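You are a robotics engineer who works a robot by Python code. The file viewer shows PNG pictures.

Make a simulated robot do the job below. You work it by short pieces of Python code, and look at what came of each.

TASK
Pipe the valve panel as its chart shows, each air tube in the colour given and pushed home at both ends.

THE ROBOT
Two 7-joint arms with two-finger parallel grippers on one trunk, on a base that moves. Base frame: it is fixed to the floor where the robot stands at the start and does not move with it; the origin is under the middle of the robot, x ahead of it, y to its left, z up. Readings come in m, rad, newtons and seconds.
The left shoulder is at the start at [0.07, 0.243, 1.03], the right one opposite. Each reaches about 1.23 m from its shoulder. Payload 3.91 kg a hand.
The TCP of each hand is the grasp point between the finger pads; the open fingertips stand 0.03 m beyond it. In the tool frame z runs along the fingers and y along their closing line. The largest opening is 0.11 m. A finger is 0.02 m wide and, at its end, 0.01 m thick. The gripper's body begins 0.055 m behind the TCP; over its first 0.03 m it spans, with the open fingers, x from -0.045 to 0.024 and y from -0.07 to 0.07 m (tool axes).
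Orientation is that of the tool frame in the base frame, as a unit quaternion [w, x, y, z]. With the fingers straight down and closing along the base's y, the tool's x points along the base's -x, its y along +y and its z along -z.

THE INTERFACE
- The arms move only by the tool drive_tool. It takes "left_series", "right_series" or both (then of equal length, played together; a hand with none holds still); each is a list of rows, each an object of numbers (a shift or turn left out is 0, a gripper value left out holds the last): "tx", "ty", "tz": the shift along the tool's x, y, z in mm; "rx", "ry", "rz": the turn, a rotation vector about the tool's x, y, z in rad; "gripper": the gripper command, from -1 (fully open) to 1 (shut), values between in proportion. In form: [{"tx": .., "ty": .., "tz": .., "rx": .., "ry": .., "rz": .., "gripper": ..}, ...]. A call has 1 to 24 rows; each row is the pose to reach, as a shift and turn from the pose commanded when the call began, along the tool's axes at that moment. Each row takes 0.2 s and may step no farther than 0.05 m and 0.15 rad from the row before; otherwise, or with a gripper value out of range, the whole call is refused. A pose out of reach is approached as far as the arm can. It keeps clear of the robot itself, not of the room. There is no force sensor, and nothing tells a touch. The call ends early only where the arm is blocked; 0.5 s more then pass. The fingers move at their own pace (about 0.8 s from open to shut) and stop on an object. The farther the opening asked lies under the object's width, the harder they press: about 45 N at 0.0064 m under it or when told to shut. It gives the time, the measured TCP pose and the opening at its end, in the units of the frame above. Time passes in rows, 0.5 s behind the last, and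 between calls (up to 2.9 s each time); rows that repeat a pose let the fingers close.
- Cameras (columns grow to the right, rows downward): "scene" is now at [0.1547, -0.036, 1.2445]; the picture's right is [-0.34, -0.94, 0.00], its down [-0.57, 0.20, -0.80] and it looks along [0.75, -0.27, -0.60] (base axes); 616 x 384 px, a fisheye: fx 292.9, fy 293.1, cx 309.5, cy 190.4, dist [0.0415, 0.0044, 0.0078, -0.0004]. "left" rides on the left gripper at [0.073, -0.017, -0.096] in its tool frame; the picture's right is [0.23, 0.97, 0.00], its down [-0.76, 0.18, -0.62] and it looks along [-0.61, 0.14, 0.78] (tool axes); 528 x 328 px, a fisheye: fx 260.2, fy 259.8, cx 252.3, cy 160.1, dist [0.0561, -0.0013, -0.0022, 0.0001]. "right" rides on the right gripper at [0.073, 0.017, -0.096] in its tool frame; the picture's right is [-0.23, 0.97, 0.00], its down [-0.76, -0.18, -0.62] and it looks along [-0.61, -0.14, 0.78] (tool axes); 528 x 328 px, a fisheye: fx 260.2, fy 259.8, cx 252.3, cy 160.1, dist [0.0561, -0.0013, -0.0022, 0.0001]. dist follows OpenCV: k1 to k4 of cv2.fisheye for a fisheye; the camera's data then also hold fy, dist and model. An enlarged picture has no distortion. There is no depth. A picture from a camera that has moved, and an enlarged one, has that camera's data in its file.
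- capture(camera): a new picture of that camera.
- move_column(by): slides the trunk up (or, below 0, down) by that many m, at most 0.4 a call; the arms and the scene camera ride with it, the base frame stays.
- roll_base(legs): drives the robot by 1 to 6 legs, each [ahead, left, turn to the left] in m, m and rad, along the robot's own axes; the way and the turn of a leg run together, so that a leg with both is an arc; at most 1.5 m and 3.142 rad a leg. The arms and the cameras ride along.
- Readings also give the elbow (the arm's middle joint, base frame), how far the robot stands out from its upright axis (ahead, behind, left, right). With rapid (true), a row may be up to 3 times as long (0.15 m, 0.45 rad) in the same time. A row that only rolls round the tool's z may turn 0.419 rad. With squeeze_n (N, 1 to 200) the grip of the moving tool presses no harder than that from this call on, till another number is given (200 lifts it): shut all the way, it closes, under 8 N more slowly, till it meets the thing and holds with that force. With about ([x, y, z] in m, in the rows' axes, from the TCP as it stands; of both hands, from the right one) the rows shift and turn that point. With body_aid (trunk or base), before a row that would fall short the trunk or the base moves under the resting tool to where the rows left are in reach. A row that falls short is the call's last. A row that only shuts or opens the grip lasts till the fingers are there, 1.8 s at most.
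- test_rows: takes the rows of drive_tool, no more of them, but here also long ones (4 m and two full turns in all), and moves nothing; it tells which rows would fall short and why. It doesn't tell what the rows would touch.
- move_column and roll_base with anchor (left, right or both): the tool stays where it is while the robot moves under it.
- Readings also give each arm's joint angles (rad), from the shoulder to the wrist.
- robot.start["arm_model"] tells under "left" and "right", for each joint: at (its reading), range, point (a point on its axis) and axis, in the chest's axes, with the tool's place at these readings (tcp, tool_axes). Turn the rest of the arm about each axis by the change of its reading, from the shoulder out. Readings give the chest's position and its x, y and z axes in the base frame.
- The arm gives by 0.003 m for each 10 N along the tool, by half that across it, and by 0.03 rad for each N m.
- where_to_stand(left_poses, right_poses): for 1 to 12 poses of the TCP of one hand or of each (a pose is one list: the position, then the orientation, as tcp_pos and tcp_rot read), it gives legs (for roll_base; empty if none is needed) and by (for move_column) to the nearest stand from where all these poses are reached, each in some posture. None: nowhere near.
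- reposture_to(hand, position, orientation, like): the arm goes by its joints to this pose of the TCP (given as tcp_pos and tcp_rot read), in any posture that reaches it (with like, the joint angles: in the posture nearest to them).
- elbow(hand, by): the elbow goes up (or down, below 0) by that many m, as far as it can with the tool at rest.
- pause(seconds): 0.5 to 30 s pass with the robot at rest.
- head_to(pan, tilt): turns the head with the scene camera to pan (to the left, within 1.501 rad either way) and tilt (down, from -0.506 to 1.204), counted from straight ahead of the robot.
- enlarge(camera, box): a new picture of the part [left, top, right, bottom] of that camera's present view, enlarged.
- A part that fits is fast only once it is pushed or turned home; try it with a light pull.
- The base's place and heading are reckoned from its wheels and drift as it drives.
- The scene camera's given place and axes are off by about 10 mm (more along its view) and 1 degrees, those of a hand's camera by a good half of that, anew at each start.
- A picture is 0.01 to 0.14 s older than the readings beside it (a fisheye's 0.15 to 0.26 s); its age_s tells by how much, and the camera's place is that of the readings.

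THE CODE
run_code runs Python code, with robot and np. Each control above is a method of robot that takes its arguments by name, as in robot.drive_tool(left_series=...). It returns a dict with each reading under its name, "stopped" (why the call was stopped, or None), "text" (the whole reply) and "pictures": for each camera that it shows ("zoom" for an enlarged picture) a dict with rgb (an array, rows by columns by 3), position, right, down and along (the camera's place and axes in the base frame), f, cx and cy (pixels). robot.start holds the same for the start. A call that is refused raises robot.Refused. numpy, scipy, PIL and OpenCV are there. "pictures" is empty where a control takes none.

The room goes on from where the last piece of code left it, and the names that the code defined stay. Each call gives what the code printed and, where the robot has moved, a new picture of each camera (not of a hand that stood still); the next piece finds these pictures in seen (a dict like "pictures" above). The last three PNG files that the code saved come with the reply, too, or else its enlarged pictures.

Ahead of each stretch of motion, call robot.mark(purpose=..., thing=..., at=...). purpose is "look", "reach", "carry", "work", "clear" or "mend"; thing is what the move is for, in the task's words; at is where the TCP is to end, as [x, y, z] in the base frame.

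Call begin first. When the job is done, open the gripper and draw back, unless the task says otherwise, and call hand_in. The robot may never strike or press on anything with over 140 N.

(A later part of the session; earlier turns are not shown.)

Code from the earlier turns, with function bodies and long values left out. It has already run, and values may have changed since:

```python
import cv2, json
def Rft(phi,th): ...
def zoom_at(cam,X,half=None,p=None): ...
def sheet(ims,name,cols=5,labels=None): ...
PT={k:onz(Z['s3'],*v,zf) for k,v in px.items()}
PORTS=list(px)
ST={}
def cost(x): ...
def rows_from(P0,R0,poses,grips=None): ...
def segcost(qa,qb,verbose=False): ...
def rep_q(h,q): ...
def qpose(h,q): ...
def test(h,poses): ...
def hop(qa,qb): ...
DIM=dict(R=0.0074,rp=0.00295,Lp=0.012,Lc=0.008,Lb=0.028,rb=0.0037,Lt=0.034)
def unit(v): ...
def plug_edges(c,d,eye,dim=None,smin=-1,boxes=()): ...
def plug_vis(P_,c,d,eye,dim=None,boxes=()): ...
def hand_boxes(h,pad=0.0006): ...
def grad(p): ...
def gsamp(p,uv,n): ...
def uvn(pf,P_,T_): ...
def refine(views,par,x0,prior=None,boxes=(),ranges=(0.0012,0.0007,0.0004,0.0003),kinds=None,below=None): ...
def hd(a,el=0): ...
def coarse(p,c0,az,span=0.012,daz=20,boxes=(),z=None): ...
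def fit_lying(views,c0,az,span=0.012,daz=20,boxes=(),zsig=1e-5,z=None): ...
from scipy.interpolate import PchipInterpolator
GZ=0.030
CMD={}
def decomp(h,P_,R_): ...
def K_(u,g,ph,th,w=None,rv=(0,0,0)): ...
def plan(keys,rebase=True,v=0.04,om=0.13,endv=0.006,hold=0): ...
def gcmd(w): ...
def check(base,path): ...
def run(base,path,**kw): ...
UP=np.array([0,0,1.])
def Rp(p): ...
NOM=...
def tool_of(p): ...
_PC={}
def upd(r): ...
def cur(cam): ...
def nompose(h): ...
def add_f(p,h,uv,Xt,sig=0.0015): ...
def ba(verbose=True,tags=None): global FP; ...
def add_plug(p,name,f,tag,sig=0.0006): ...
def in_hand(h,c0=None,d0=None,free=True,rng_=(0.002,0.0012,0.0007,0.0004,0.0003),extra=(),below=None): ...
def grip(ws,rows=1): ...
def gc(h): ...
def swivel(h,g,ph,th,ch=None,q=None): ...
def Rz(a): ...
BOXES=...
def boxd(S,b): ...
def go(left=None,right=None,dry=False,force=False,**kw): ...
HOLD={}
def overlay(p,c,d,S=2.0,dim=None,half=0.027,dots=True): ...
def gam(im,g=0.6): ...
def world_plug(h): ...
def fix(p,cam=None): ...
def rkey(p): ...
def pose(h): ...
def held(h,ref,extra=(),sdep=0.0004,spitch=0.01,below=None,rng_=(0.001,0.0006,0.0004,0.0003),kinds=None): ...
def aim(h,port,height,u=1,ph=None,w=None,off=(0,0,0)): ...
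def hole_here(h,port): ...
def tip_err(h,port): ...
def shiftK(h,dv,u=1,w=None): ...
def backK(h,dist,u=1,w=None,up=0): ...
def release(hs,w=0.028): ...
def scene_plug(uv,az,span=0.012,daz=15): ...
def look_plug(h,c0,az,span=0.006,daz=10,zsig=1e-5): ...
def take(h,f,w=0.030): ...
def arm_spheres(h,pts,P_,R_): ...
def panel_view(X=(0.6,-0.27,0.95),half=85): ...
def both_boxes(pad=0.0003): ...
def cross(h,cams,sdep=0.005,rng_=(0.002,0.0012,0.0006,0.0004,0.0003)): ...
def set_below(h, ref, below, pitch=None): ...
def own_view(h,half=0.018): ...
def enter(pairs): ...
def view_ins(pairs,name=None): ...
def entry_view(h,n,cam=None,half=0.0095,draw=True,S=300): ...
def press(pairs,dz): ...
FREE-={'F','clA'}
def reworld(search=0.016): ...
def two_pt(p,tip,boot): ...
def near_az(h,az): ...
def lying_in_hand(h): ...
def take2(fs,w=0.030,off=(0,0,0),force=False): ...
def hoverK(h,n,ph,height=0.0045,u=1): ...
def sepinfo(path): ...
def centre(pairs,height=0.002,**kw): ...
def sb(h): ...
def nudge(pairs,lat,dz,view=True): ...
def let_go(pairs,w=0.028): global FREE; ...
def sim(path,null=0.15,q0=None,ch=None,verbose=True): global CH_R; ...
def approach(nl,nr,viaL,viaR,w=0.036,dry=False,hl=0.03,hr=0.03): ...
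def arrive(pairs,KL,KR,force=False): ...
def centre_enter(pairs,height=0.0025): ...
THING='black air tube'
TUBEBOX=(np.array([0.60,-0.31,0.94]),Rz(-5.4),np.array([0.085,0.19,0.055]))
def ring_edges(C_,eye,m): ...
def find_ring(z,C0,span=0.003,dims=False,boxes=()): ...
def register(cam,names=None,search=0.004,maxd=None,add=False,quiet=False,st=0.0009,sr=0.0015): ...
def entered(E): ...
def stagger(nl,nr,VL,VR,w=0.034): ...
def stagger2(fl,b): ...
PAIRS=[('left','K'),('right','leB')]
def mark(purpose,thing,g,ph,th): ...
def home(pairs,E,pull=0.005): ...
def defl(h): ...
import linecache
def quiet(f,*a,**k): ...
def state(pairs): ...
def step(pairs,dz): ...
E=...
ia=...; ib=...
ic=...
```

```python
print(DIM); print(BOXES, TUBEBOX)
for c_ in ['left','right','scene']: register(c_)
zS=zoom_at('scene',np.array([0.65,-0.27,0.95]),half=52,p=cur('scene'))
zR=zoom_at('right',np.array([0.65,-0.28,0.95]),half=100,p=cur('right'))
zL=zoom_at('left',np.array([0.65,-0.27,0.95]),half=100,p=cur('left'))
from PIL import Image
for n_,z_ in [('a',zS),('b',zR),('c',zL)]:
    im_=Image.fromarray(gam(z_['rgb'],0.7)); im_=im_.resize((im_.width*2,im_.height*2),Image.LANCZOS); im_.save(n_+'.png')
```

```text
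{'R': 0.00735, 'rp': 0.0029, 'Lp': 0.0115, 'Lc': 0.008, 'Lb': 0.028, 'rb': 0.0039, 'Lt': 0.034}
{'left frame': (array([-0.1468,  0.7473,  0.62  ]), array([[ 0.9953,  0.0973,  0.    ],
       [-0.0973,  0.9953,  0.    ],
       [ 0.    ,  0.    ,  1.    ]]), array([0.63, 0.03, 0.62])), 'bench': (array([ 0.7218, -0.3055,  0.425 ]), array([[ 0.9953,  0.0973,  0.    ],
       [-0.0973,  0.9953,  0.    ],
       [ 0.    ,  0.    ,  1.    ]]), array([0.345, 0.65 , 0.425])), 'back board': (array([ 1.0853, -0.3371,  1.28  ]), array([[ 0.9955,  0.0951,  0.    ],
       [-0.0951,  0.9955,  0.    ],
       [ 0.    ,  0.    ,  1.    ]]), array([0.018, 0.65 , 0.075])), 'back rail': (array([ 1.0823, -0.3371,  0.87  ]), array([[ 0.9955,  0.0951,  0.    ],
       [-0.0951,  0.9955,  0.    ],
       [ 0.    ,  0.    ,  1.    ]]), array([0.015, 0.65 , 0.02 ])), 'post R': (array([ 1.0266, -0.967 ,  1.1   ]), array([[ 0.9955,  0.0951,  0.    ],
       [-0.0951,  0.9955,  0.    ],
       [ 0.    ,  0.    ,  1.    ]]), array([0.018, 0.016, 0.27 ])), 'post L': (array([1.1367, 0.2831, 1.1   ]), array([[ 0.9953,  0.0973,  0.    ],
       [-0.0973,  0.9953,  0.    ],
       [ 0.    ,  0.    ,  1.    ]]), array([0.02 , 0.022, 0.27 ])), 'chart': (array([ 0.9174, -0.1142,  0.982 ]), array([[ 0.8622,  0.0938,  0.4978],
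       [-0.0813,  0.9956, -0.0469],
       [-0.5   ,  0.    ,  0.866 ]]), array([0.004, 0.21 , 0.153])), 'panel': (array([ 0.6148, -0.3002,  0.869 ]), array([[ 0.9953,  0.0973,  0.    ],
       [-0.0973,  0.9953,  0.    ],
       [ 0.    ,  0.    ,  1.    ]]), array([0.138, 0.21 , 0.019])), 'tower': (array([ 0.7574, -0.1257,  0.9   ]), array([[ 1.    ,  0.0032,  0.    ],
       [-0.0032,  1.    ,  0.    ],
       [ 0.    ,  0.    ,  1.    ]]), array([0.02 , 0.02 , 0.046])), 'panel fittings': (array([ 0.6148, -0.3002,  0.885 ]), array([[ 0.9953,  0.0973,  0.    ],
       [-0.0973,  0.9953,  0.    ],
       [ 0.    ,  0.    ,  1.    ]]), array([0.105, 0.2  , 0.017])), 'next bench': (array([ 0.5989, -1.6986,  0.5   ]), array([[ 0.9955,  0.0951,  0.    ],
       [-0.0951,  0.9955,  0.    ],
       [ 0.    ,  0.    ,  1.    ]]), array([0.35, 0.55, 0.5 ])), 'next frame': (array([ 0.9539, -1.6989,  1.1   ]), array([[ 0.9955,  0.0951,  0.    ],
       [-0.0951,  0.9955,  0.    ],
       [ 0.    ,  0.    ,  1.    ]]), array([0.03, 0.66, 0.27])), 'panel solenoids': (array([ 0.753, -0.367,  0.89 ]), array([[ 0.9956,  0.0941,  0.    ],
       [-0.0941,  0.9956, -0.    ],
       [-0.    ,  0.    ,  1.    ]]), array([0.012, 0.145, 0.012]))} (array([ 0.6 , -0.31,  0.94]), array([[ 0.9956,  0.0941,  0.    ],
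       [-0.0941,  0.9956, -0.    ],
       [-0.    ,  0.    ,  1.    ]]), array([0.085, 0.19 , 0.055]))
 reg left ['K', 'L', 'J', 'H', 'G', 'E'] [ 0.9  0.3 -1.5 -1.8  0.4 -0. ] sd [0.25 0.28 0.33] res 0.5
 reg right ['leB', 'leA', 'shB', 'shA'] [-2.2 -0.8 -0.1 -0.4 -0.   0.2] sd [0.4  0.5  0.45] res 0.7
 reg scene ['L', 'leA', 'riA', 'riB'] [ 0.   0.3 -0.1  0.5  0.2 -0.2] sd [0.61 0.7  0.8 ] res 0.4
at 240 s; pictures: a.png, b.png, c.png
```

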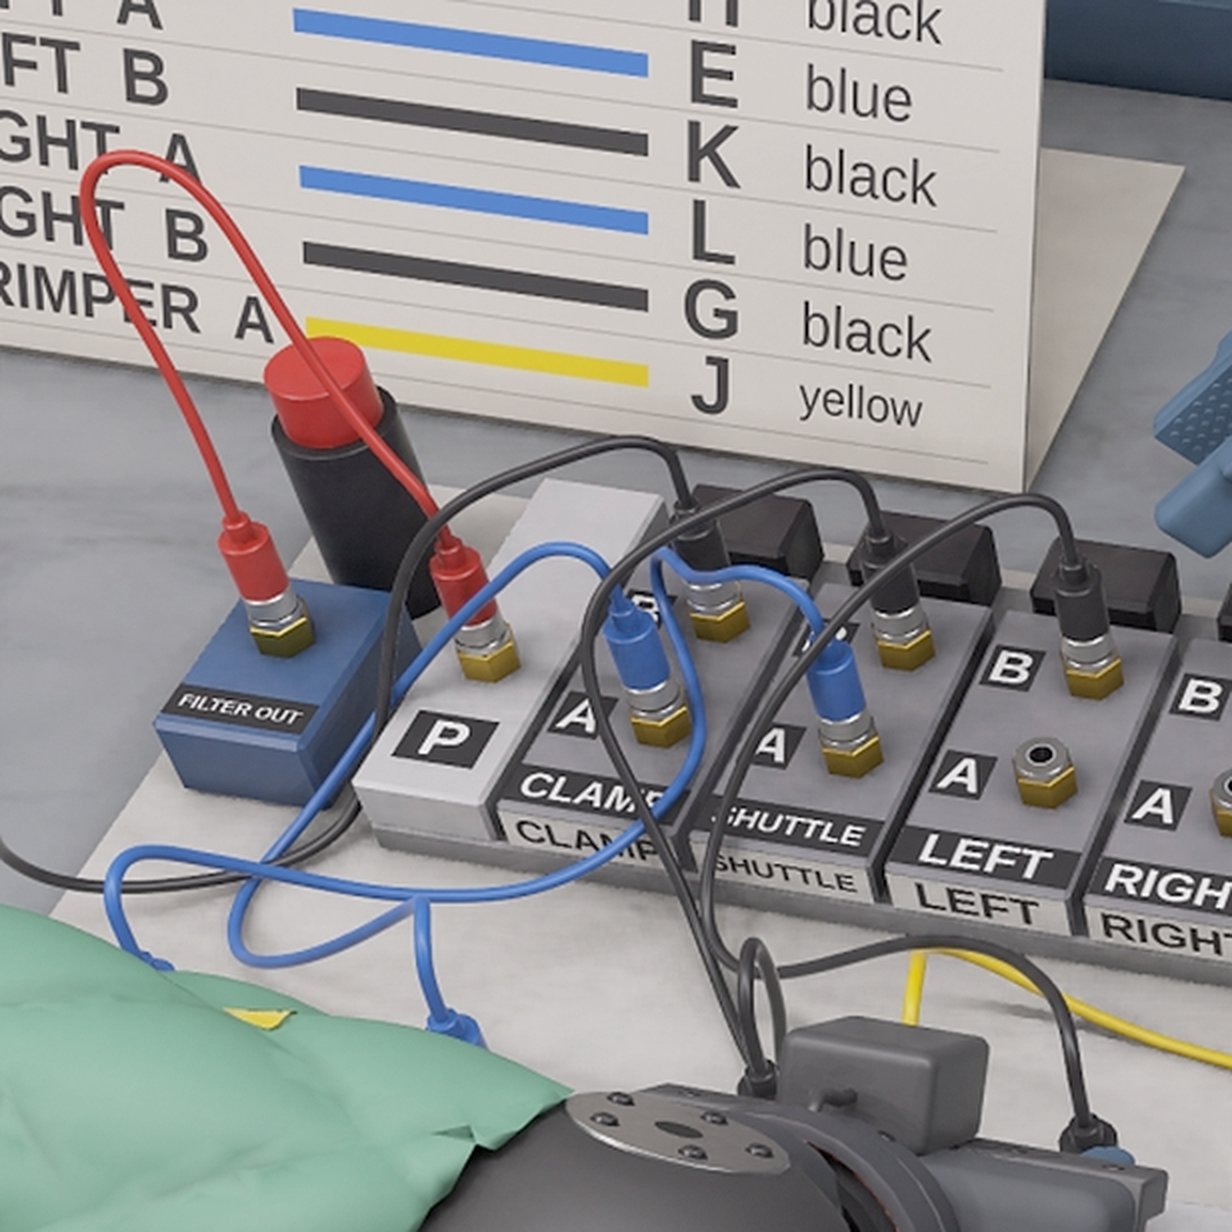

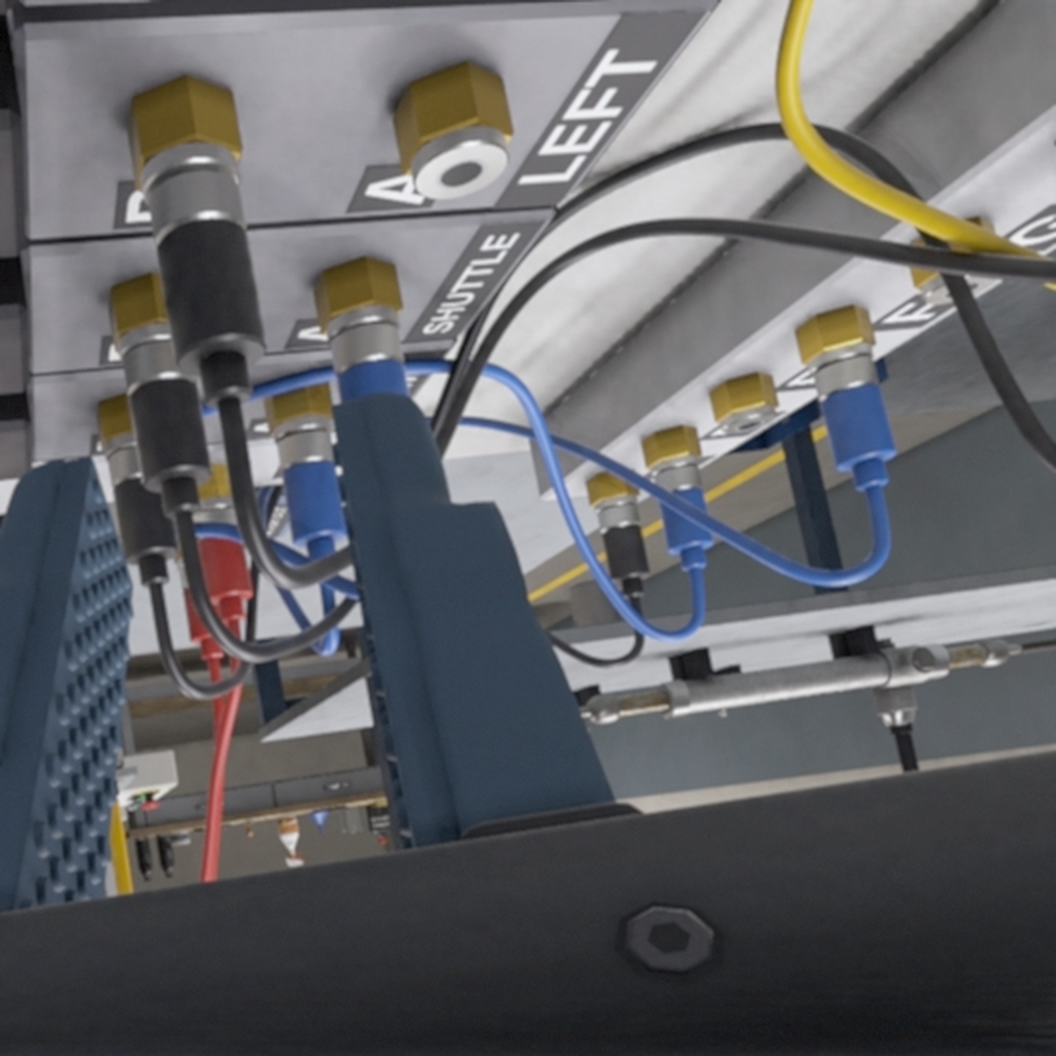

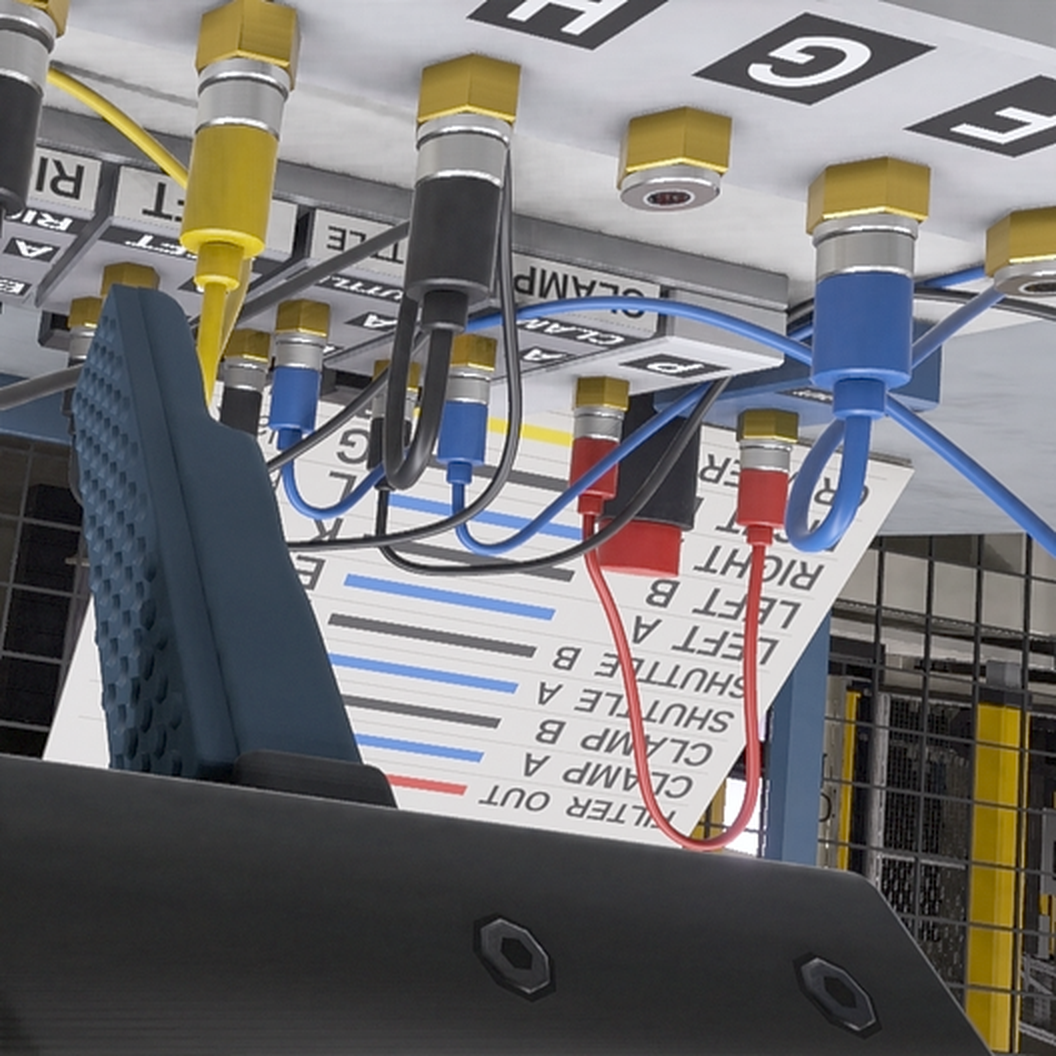

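```python
def reg_view(z,cam):
    return fix(z,cam)
VS,VR_,VL_=fix(zS,'scene'),fix(zR,'right'),fix(zL,'left')
TR={
'shA':([(820,630),(805,597),(770,576),(730,573),(695,578),(675,565),(660,555),(657,580),(675,635),(697,700),(695,760),(670,805),(620,848),(560,880),(480,897),(420,898),(340,890),(250,870),(170,852),(130,857),(112,890),(120,935),(145,960)],
       [[(350,590),(310,568),(270,547),(230,532),(200,532),(185,480),(205,410),(260,388),(330,376),(410,366),(490,370),(530,400),(550,470),(580,545),(620,605),(665,637),(695,620),(697,570)]],
       [[(287,450),(293,495),(320,515),(355,500),(380,470),(410,380),(470,325),(540,310),(620,303),(700,312),(780,345),(890,402),(970,470),(1056,550)]],'D'),
'clA':([(615,590),(600,565),(565,550),(530,556),(490,590),(440,645),(400,693),(360,745),(310,812),(265,868),(238,915),(240,950),(275,963),(330,945),(380,918),(415,903),(422,930),(428,985),(440,1020)],
       [[(325,560),(330,620),(325,650),(305,625),(285,595),(265,510),(300,440),(380,420),(460,423),(530,432),(600,462),(680,510),(760,555),(830,580),(872,560),(878,490)]],
       [[(458,485),(465,530),(492,550),(530,535),(590,478),(650,428),(700,395),(810,322),(930,280),(990,272),(1000,292),(915,365),(840,425),(800,480),(795,530),(820,545),(850,505),(858,420)]],'F'),
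'clB':([(685,500),(675,465),(650,444),(610,443),(550,462),(480,493),(430,530),(403,580),(390,650),(383,720),(365,780),(340,825),(290,858),(220,880),(140,888),(60,882),(15,862),(0,845)],
       [[(153,585),(160,640),(178,680),(205,692),(238,675),(250,640),(255,580),(265,500),(330,470),(450,560),(550,635),(600,662),(640,640)]],
       [[(383,490),(385,545),(410,565),(480,567),(550,557),(620,520),(680,455),(722,382),(810,305),(930,292),(1056,320)]],'C'),
'shB':([(880,530),(868,492),(835,474),(790,480),(720,507),(660,540),(610,585),(590,640),(592,700),(620,775),(665,860),(700,935),(735,1030),(755,1070),(778,1040),(775,980),(757,943),(745,970),(748,1040)],
       [[(183,515),(192,580),(215,635),(255,655),(300,645),(345,610),(440,420),(475,325),(555,215),(620,175),(700,143),(780,130),(850,145),(900,185),(960,290),(1000,385),(1050,460)]],
       [[(225,450),(240,525),(290,545),(370,543),(450,525),(495,485),(515,420),(512,300),(505,170),(460,150),(410,300),(397,400),(400,475),(425,460),(440,340)]],'H'),
'leB':([(1070,555),(1060,515),(1030,498),(980,510),(920,545),(850,610),(790,685),(745,750),(715,830),(707,910),(725,958),(770,973),(840,957),(920,941),(990,948),(1045,985),(1070,1050),(1082,1120)],
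       [[(228,400),(235,480),(255,545),(290,577),(330,568),(350,558),(440,450),(470,370),(520,300),(590,248),(670,227),(760,230),(860,245),(960,260),(1056,268)]],
       [[(75,440),(90,510),(180,510),(270,470),(330,432),(380,380),(410,350),(440,260),(410,235),(330,270),(240,320),(80,378),(0,400)]],'K')}
def pin_proj(V,X):
    d=X-V['position']; return np.stack([V['cx']+V['f']*(d@V['right'])/(d@V['along']),V['cy']+V['f']*(d@V['down'])/(d@V['along'])],-1)
def dense(pl,step=2.):
    pl=np.array(pl,float); s=np.r_[0,np.cumsum(np.linalg.norm(np.diff(pl,axis=0),axis=1))]; t=np.arange(0,s[-1],step); return PchipInterpolator(s,pl,axis=0)(t)
from scipy.spatial import cKDTree
TUBES={}
zs_=np.arange(0.865,1.0,0.001)
for n,(ts,tr_,tl,end) in TR.items():
    U=(dense(ts,14)+0.5)/2-0.5
    dirs=VS['along']+((U[:,0]-VS['cx'])/VS['f'])[:,None]*VS['right']+((U[:,1]-VS['cy'])/VS['f'])[:,None]*VS['down']
    X=VS['position']+dirs[:,None,:]*((zs_[None,:]-VS['position'][2])/dirs[:,2:3])[:,:,None]
    cost=0
    for V,t in[(VR_,tr_),(VL_,tl)]:
        T=cKDTree((np.vstack([dense(p) for p in t])+0.5)/2-0.5); uv=pin_proj(V,X); d=T.query(uv)[0]*np.linalg.norm(X-V['position'],axis=-1)/V['f']
        out=(uv<0).any(-1)|(uv>528).any(-1); cost=cost+np.where(out,0.002,np.minimum(d,0.006))
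    acc=cost[0]+2*np.abs(zs_-0.938); bp=[]
    for i in range(1,len(U)):
        tt=acc[:,None]+40*((X[i-1][:,None]-X[i][None])**2).sum(-1); bp.append(tt.argmin(0)); acc=tt.min(0)+cost[i]
    if n!='clB': acc=acc+2*np.abs(zs_-0.938)
    j=acc.argmin(); js=[j]
    for b in bp[::-1]: j=b[j]; js.append(j)
    js=js[::-1]; TUBES[n]=np.array([X[i,j] for i,j in enumerate(js)]); print(n,'len',np.linalg.norm(np.diff(TUBES[n],axis=0),axis=1).sum().round(3),'cost',np.mean([cost[i,j] for i,j in enumerate(js)]).round(4))
def topview(extra=None,name='t.png'):
    S_=3000; im=np.full((1400,1100,3),235,np.uint8); f=lambda X:(int(round((X[0]-0.46)*S_)),int(round((-0.07-X[1])*S_)))
    for n in PORTS: cv2.circle(im,f(PT[n]),22,(150,150,150) if n in FREE else (80,80,80),2); cv2.putText(im,n,(f(PT[n])[0]+24,f(PT[n])[1]+22),0,0.6,(0,0,0),1,cv2.LINE_AA)
    for n,T in TUBES.items():
        col=(0,60,255) if n.endswith('A') else (0,0,0)
        cv2.polylines(im,[np.array([f(x) for x in T])],False,col,3,cv2.LINE_AA)
        for x in T[::4]: cv2.putText(im,'%d'%round((x[2]-0.9)*1000),f(x),0,0.5,(220,0,0),1,cv2.LINE_AA)
    if extra: extra(im,f)
    Image.fromarray(im).save(name)
topview()
```

```text
shA len 0.396 cost 0.0027
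clA len 0.413 cost 0.0026
clB len 0.316 cost 0.0039
shB len 0.386 cost 0.0022
leB len 0.409 cost 0.0027
at 240 s; pictures: t.png
```

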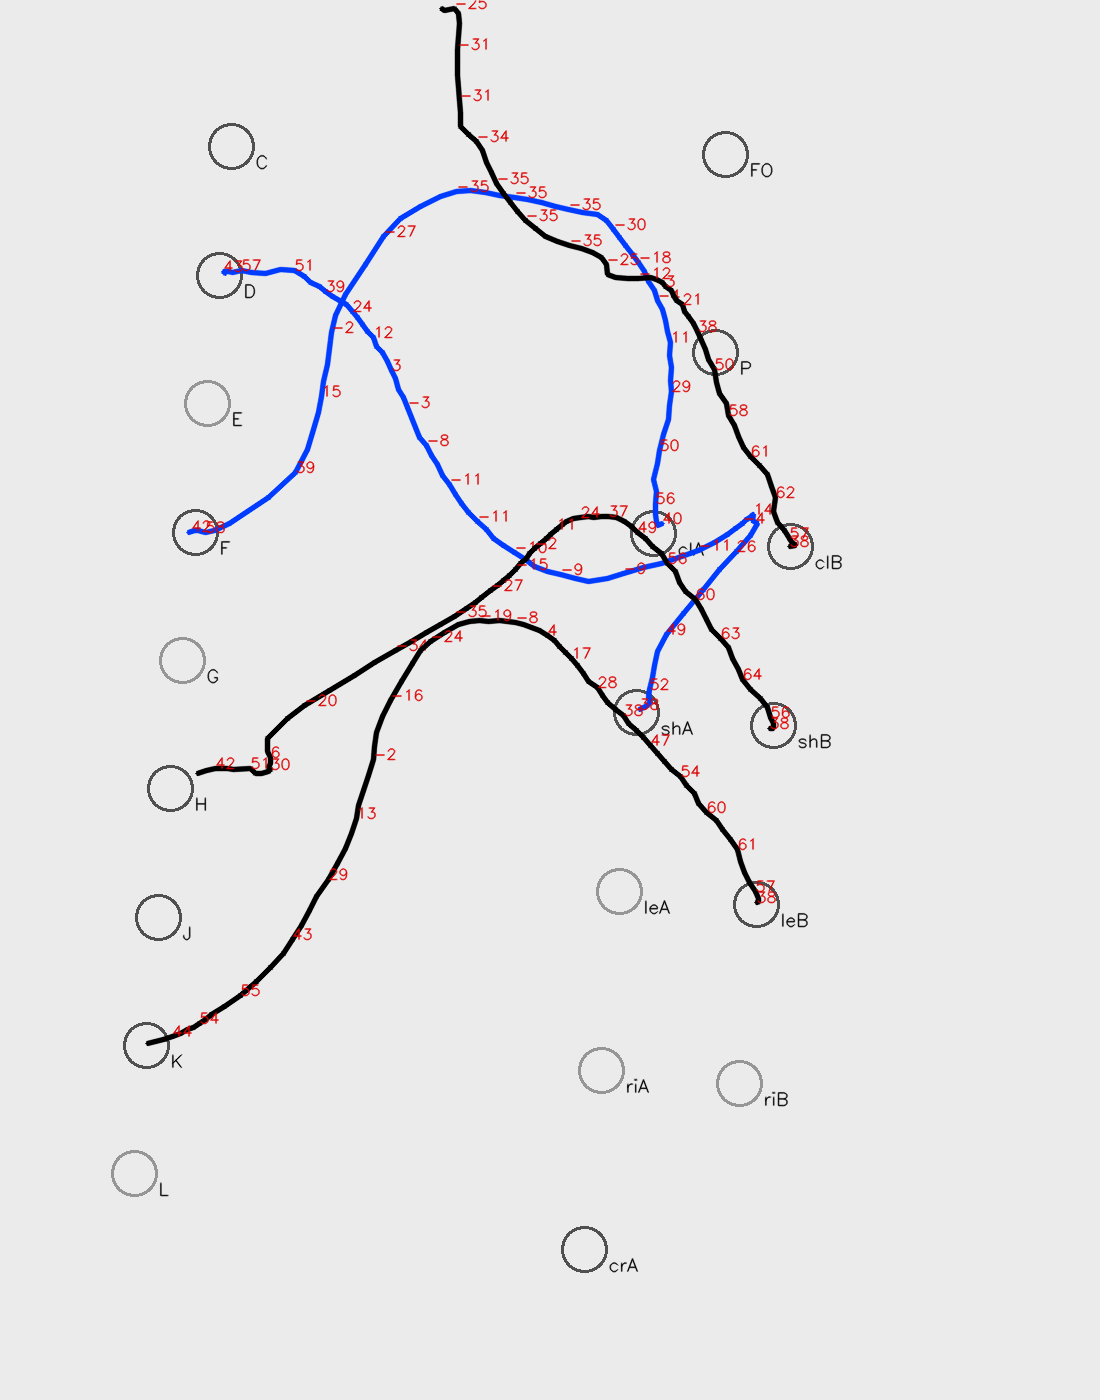

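```python
for V,z_,n in[(VS,zS,'shA'),(VR_,zR,'shA'),(VL_,zL,'shA')]:
    print(pin_proj(V,PT[n]+[0,0,0.034])*2, pin_proj(z_,PT[n]+[0,0,0.034])*2)
```

```text
[822.8732 638.1014] [828.2749 621.8731]
[390.6924 486.3101] [394.6846 511.4214]
[286.3428 449.3523] [288.4206 430.0135]
at 240 s; pictures: none, as the robot has not moved
```

```python
def hb(h,P0,R0,w):
    w=w/2; B=[(P0,R0,[-0.045,-0.03,-0.09],[0.024,0.03,-0.055]),(P0,R0,[-0.024,-0.07,-0.10],[0.024,0.07,-0.055])]
    for sg in(1,-1):
        for t,z1 in[(0.010,0.03),(0.016,0.008),(0.020,-0.025)]:
            ys=sorted([sg*w,sg*(w+t)]); B.append((P0,R0,[-0.010,ys[0],-0.055],[0.010,ys[1],z1]))
    B.append((P0,R0,NOM[h][0]+[-0.02,-0.024,-0.034],NOM[h][0]+[0.026,0.024,0.012]))
    return B
def bdist(X,B):
    o=np.full(len(X),9.)
    for P0,R0,lo,hi in B:
        L_=(X-P0)@R0; lo=np.array(lo); hi=np.array(hi); q=np.abs(L_-(lo+hi)/2)-(hi-lo)/2
        o=np.minimum(o,np.linalg.norm(np.maximum(q,0),axis=1)+np.minimum(q.max(1),0))
    return o
def plug_pts(skip=()):
    X=[];r=[]
    for n in PORTS:
        if n in skip: continue
        for z,rr in [(-0.008,0.009),(-0.003,0.008)]+([] if n in FREE else [(0.004,.0074),(0.012,.0074),(0.021,.0074),(0.031,.004),(0.04,0.002)]): X.append(PT[n]+[0,0,z]); r.append(rr)
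    for z in(0.9,0.915,0.93): X.append([0.7574,-0.1257,z]); r.append(0.02)
    return np.array(X),np.array(r)
TUBES['red']=np.array([PT['FO']+[0.02*s*s,-0.012*s*s,0.036+0.09*s] for s in np.linspace(0,1,20)]+[PT['P']+[0.02*s*s,0.03*s,0.036+0.09*s] for s in np.linspace(1,0,20)])
def clear_of(h,n,ph,th,w=0.028,dz=0.0115,back=(0,0.015,0.03,0.05,0.07)):
    R0=Rft(ph,th); g=PT[n]+[0,0,dz]; X,r=plug_pts([n]); T=np.vstack(list(TUBES.values())); a=b=9
    for s in back:
        B=hb(h,g-(GZ+s)*R0[:,2],R0,w); a=min(a,(bdist(X,B)-r).min()); b=min(b,(bdist(T,B)-0.002).min())
    return round(a*1e3,1),round(b*1e3,1)
for n in ['shB','shA','clB','clA','P']:
    print(n)
    for th in(-40,-30,-20): print('  ',th,[(ph,)+clear_of('right',n,ph,th,0.026) for ph in(-85,-70,-55,-40,-25)])
for n in['FO','P']:
    print(n)
    for th in(-45,-30): print('  ',th,[(ph,)+clear_of('left',n,ph,th,0.026) for ph in(90,105,120,140,160,175)])
sheet([gam(zoom_at(c_,PT[n],p=cur(c_))['rgb'],0.7) for c_,n in[('left','K'),('right','leB')]],'w.png')
print({h:decomp(h,*pose(h)) for h in['left','right']})
```

```text
shB
   -40 [(-85, np.float64(14.9), np.float64(-6.8)), (-70, np.float64(11.2), np.float64(-9.4)), (-55, np.float64(7.7), np.float64(-0.7)), (-40, np.float64(15.3), np.float64(9.1)), (-25, np.float64(20.1), np.float64(11.2))]
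   -30 [(-85, np.float64(14.9), np.float64(-9.4)), (-70, np.float64(14.6), np.float64(-5.6)), (-55, np.float64(16.0), np.float64(-1.4)), (-40, np.float64(17.7), np.float64(6.1)), (-25, np.float64(20.5), np.float64(9.9))]
   -20 [(-85, np.float64(14.0), np.float64(-3.9)), (-70, np.float64(14.0), np.float64(-3.0)), (-55, np.float64(16.4), np.float64(-0.9)), (-40, np.float64(20.3), np.float64(5.3)), (-25, np.float64(21.3), np.float64(9.5))]
shA
   -40 [(-85, np.float64(11.3), np.float64(-9.7)), (-70, np.float64(5.3), np.float64(-4.0)), (-55, np.float64(1.6), np.float64(2.4)), (-40, np.float64(-1.3), np.float64(-5.0)), (-25, np.float64(2.9), np.float64(-9.9))]
   -30 [(-85, np.float64(11.4), np.float64(-7.1)), (-70, np.float64(5.9), np.float64(0.4)), (-55, np.float64(4.2), np.float64(3.1)), (-40, np.float64(6.5), np.float64(-2.8)), (-25, np.float64(11.2), np.float64(-8.0))]
   -20 [(-85, np.float64(11.8), np.float64(-2.5)), (-70, np.float64(7.6), np.float64(4.0)), (-55, np.float64(8.2), np.float64(2.0)), (-40, np.float64(13.8), np.float64(-2.0)), (-25, np.float64(18.9), np.float64(-3.5))]
clB
   -40 [(-85, np.float64(14.4), np.float64(-9.4)), (-70, np.float64(11.1), np.float64(-8.2)), (-55, np.float64(7.6), np.float64(1.2)), (-40, np.float64(15.3), np.float64(6.0)), (-25, np.float64(20.2), np.float64(9.0))]
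   -30 [(-85, np.float64(15.0), np.float64(-7.4)), (-70, np.float64(14.7), np.float64(-4.8)), (-55, np.float64(16.0), np.float64(2.2)), (-40, np.float64(17.7), np.float64(5.5)), (-25, np.float64(20.5), np.float64(8.7))]
   -20 [(-85, np.float64(14.1), np.float64(-6.9)), (-70, np.float64(14.1), np.float64(-3.2)), (-55, np.float64(16.5), np.float64(0.6)), (-40, np.float64(20.3), np.float64(4.4)), (-25, np.float64(21.3), np.float64(8.0))]
clA
   -40 [(-85, np.float64(11.4), np.float64(-10.9)), (-70, np.float64(5.4), np.float64(-5.6)), (-55, np.float64(1.7), np.float64(-9.8)), (-40, np.float64(-1.3), np.float64(-8.1)), (-25, np.float64(2.9), np.float64(-9.8))]
   -30 [(-85, np.float64(11.5), np.float64(-5.6)), (-70, np.float64(6.0), np.float64(-3.7)), (-55, np.float64(4.3), np.float64(-3.7)), (-40, np.float64(6.6), np.float64(-8.1)), (-25, np.float64(11.3), np.float64(-9.8))]
   -20 [(-85, np.float64(11.9), np.float64(-4.1)), (-70, np.float64(7.7), np.float64(-0.9)), (-55, np.float64(8.3), np.float64(1.8)), (-40, np.float64(13.9), np.float64(-2.6)), (-25, np.float64(19.0), np.float64(-4.7))]
P
   -40 [(-85, np.float64(9.6), np.float64(-15.9)), (-70, np.float64(10.1), np.float64(-7.3)), (-55, np.float64(18.5), np.float64(-3.8)), (-40, np.float64(16.1), np.float64(-10.6)), (-25, np.float64(16.0), np.float64(-4.7))]
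   -30 [(-85, np.float64(24.1), np.float64(-6.7)), (-70, np.float64(18.7), np.float64(-8.6)), (-55, np.float64(21.3), np.float64(-5.5)), (-40, np.float64(23.7), np.float64(-8.0)), (-25, np.float64(22.8), np.float64(-6.3))]
   -20 [(-85, np.float64(32.9), np.float64(-4.8)), (-70, np.float64(27.0), np.float64(-6.8)), (-55, np.float64(24.1), np.float64(-6.6)), (-40, np.float64(24.7), np.float64(-5.4)), (-25, np.float64(28.7), np.float64(-9.0))]
FO
   -45 [(90, np.float64(10.1), np.float64(12.9)), (105, np.float64(12.3), np.float64(12.9)), (120, np.float64(14.1), np.float64(12.9)), (140, np.float64(19.8), np.float64(12.9)), (160, np.float64(6.2), np.float64(12.9)), (175, np.float64(-4.8), np.float64(8.1))]
   -30 [(90, np.float64(8.4), np.float64(9.0)), (105, np.float64(11.5), np.float64(11.2)), (120, np.float64(12.7), np.float64(11.2)), (140, np.float64(18.1), np.float64(11.2)), (160, np.float64(25.2), np.float64(11.2)), (175, np.float64(28.1), np.float64(10.8))]
P
   -45 [(90, np.float64(10.5), np.float64(-18.5)), (105, np.float64(12.3), np.float64(-11.6)), (120, np.float64(7.6), np.float64(-5.5)), (140, np.float64(7.8), np.float64(-5.7)), (160, np.float64(-4.8), np.float64(-19.3)), (175, np.float64(2.3), np.float64(-6.1))]
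   -30 [(90, np.float64(24.7), np.float64(-21.1)), (105, np.float64(28.2), np.float64(-23.1)), (120, np.float64(22.1), np.float64(-17.8)), (140, np.float64(22.5), np.float64(-6.0)), (160, np.float64(27.0), np.float64(-6.2)), (175, np.float64(26.0), np.float64(-7.5))]
{'left': (array([ 0.4759, -0.415 ,  0.9593]), np.float64(174.3094739408966), np.float64(-45.03121531922287), array([-0.0022,  0.0002, -0.    ])), 'right': (array([ 0.7182, -0.4043,  0.963 ]), np.float64(-78.11367481743008), np.float64(-45.084690422911855), array([-0.0002,  0.0008,  0.    ]))}
at 240 s; pictures: w.png
```

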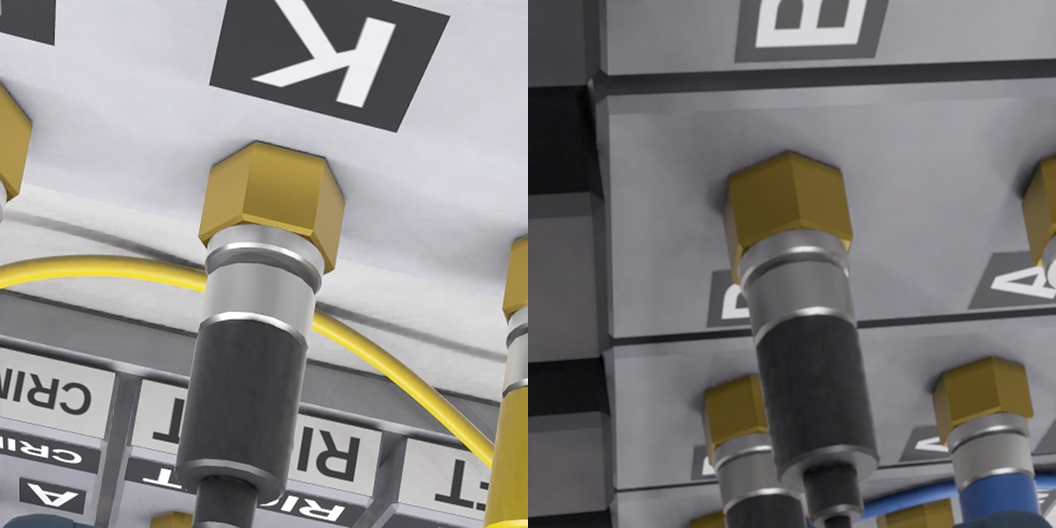

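```python
def strip(cam,n,p=None,S=20000,zr=(-0.007,0.014),wid=0.010):
    p0=p or cur(cam); z=zoom_at(cam,PT[n]+[0,0,0.004],p=p0); V=dict(fix(p0,cam)); V.update(f=z['f'],cx=z['cx'],cy=z['cy'])
    v=V['position']-PT[n]; e1=unit([v[0],v[1],0]); e2=np.cross(UP,e1)
    a=np.arange(-wid,wid,1/S); zz=np.arange(zr[1],zr[0],-1/S); A,Z_=np.meshgrid(a,zz)
    rad=np.sqrt(np.maximum(DIM['R']**2-A**2,0))
    X=PT[n]+A[...,None]*e2+rad[...,None]*e1+Z_[...,None]*UP; uv=pin_proj(V,X).astype(np.float32)
    im=gam(cv2.remap(z['rgb'],uv[...,0],uv[...,1],cv2.INTER_CUBIC),0.7).copy()
    for mm in range(int(zr[0]*1000),int(zr[1]*1000)+1):
        r_=int((zr[1]-mm/1000)*S); cv2.line(im,(0,r_),(28 if mm%4==0 else 12,r_),(255,0,0),1)
    el=np.degrees(np.arctan2(v[2],np.hypot(v[0],v[1])))
    cv2.putText(im,'%s %s %.0fdeg %.0fmm'%(cam[0],n,el,np.linalg.norm(v)*1000),(35,20),0,0.6,(0,255,0),2,cv2.LINE_AA); return im
ims=[strip('left',n) for n in['K','J','H','F','D','C','shA','clA','P','FO']]+[strip('right',n) for n in['leB','shB','shA','clB','clA']]
sheet(ims,'w.png',5)
```

```text
at 240 s; pictures: w.png
```

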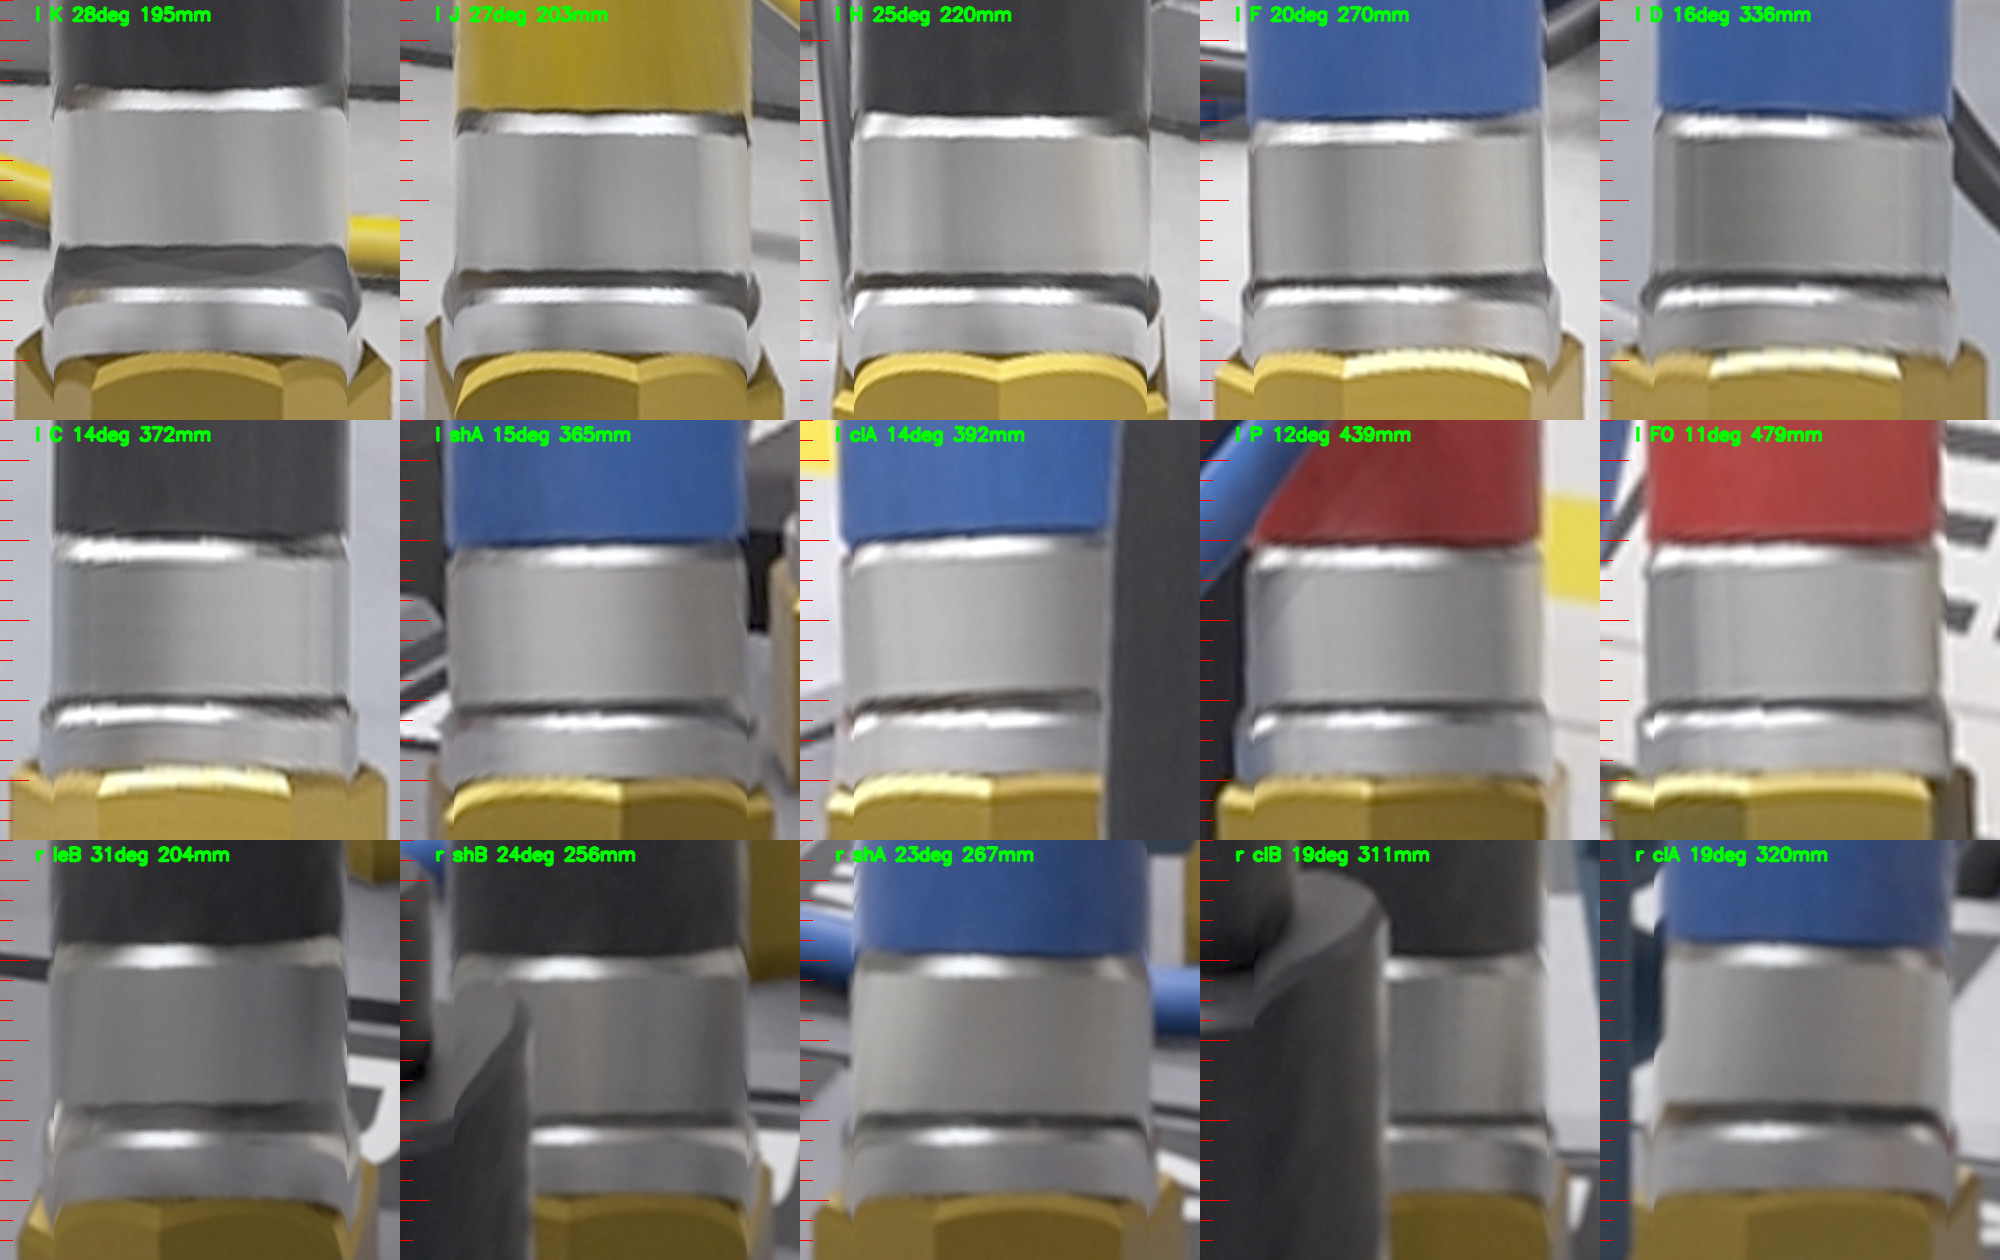

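```python
s99=''.join(linecache.cache['code99'][2]); print(s99[s99.find('def home'):][:900])
def rep():
    for h in['left','right']:
        quiet(register,h); print('   ',h,'reg',((pose(h)[0]-CMD[h][0])*1e3).round(2),'raw',((tool_of(cur(h))[0]-CMD[h][0])*1e3).round(2),'age',cur(h).get('age_s'))
rep()
for s_ in(0.5,1.5):
    r=upd(robot.pause(seconds=s_)); _PC.clear(); print(r['text'][:60]); rep()
```

```text
    left reg [ 2.27 -0.02 -1.11] raw [ 1.32 -0.31  0.43] age 0.223
    right reg [-1.2   1.47  1.58] raw [1.07 2.31 1.7 ] age 0.194
time_s: 240.8
left_tcp_pos: [0.4547, -0.4136, 0.9827]
left_t
    left reg [1.22 0.3  0.05] raw [ 1.52 -0.21  0.23] age 0.235
    right reg [-0.74  1.68  1.35] raw [1.01 2.41 1.49] age 0.173
time_s: 242.3
left_tcp_pos: [0.4548, -0.4135, 0.9826]
left_t
    left reg [ 1.01 -0.04  0.2 ] raw [ 1.72 -0.1   0.11] age 0.241
    right reg [-0.81  1.48  1.49] raw [1.2  2.61 1.37] age 0.179
at 242 s; pictures: scene, 1885_zoom.png, 1886_zoom.png, 1887_zoom.png
```

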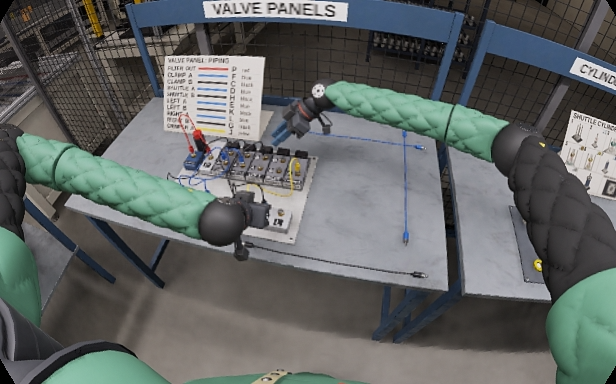

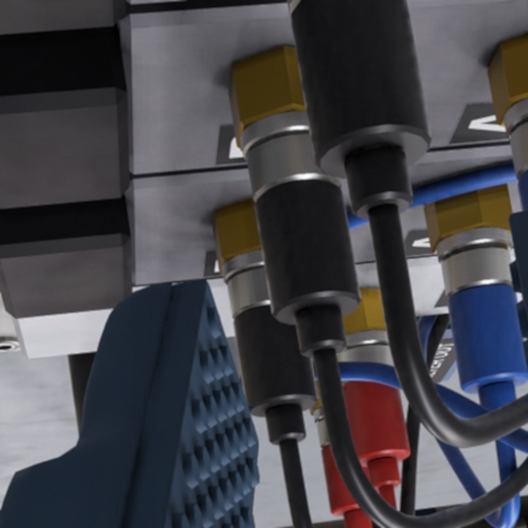

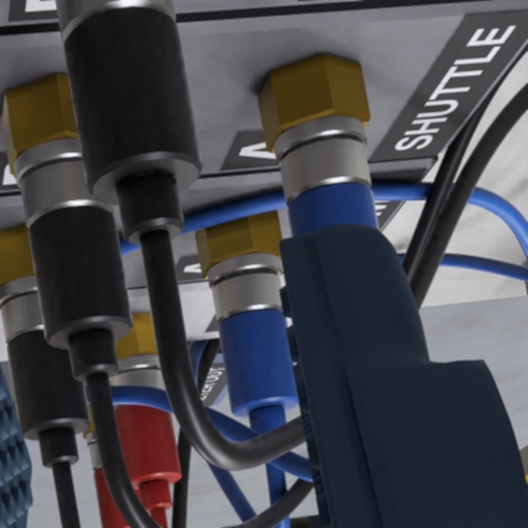

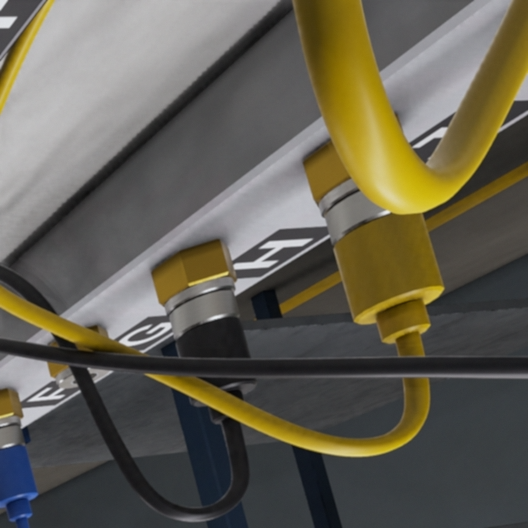

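```python
MEND='mend'
try:
    k={h:[aim(h,n,-0.0121+gp)] for (h,n),gp in zip(PAIRS,(0.0014,0.0006))}
    for h in k:
        R_=Rft(k[h][0]['ph'],k[h][0]['th']); k[h]=[K_(0.55,k[h][0]['g']-0.022*R_[:,2]+[0,0,0.002],k[h][0]['ph'],k[h][0]['th']),k[h][0]]
    mark('reach',THING,k['left'][-1]['g'],k['left'][-1]['ph'],k['left'][-1]['th'])
    go(**k,v=0.02,endv=0.003,hold=1,force=True)
finally: MEND=None
E_,i_=state(PAIRS); sheet(i_,'w.png')
```

```text
  sim 7 {'l margin': (0.076, 0), 'r panel solenoids': (0.032, 6)}
  left rows 7 err mm [-2.7  0.8  1.4] mrad [-1. -5. -1.] w 0.0286 q [ 1.35  0.94 -2.07  2.35  0.11 -1.26  1.77]
  right rows 7 err mm [ 1.2 -0.9  0.6] mrad [-2.  2.  1.] w 0.0278 q [ 1.24  0.24 -1.61  1.29  1.94 -0.83 -1.01]
  left K depth -10.55 | defl reg 0.06 raw 1.42 rot -4.9 | lat side 0.3 back 3.4 | tip 0.19 3.19
  right leB depth -10.53 | defl reg 1.02 raw 0.55 rot 2.0 | lat side 0.6 back -0.4 | tip 0.63 -0.28
at 244 s; pictures: scene, right, left, w.png
```

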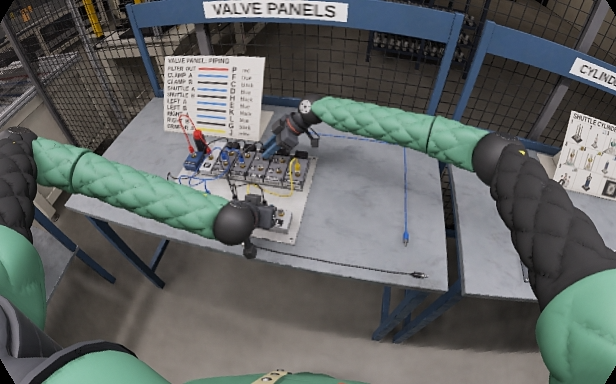

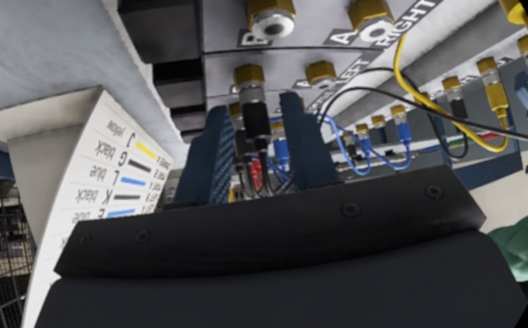

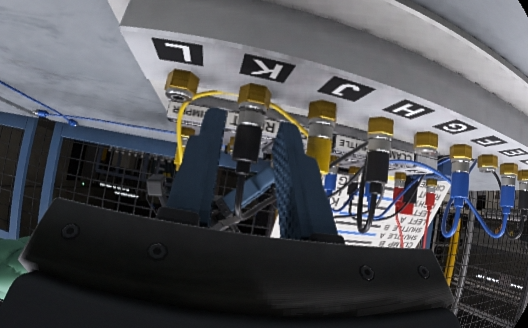

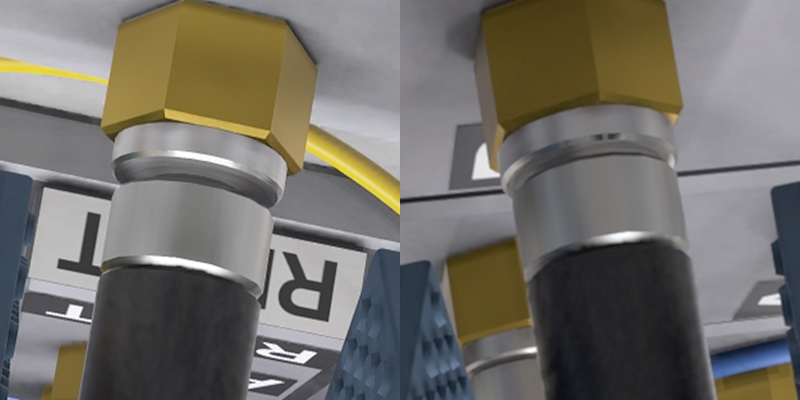

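```python
def seat_hold(h,n,gap):
    quiet(register,h); P_,R_=pose(h); c=PT[n]+[0,0,-0.0121+DIM['Lp']+gap]
    HOLD[h]=dict(ct=R_.T@(c-P_),dt=R_.T@(-UP))
MEND='mend'
try:
    grip({'left':0.0,'right':0.0})
    for (h,n),gp in zip(PAIRS,(0.0014,0.00055)): seat_hold(h,n,gp)
    print(HOLD); E0,i0=state(PAIRS); d0={h:defl(h)['reg'] for h,n in PAIRS}
    assert all(0.012<ST[h+'_gripper_width']<0.015 for h in d0)
    Ea,ia=step(PAIRS,{'left':1.4+7.0,'right':0.55+7.0})
finally: MEND=None
sheet(i0+ia+[strip(h,n) for h,n in PAIRS],'w.png',4)
```

```text
left width 0.0136
  right width 0.0133
{'left': {'ct': array([ 0.0059, -0.0005,  0.0395]), 'dt': array([ 0.7111, -0.0051,  0.7031])}, 'right': {'ct': array([ 0.0096, -0.0004,  0.0389]), 'dt': array([ 0.7074, -0.0033,  0.7069])}}
  left K depth -10.70 | defl reg -0.13 raw 0.89 rot -2.0 | lat side 0.3 back 2.7 | tip -0.06 -0.00
  right leB depth -11.55 | defl reg 0.87 raw 0.78 rot 2.4 | lat side 0.3 back -0.0 | tip -0.04 -0.01
  left K depth -12.30 | defl reg 6.37 raw 6.39 rot -14.5 | lat side 0.1 back 2.9 | tip -0.30 -0.28
  right leB depth -12.07 | defl reg 7.68 raw 7.21 rot -10.4 | lat side 0.4 back 0.4 | tip -0.02 -0.07
at 246 s; pictures: scene, right, left, w.png
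```

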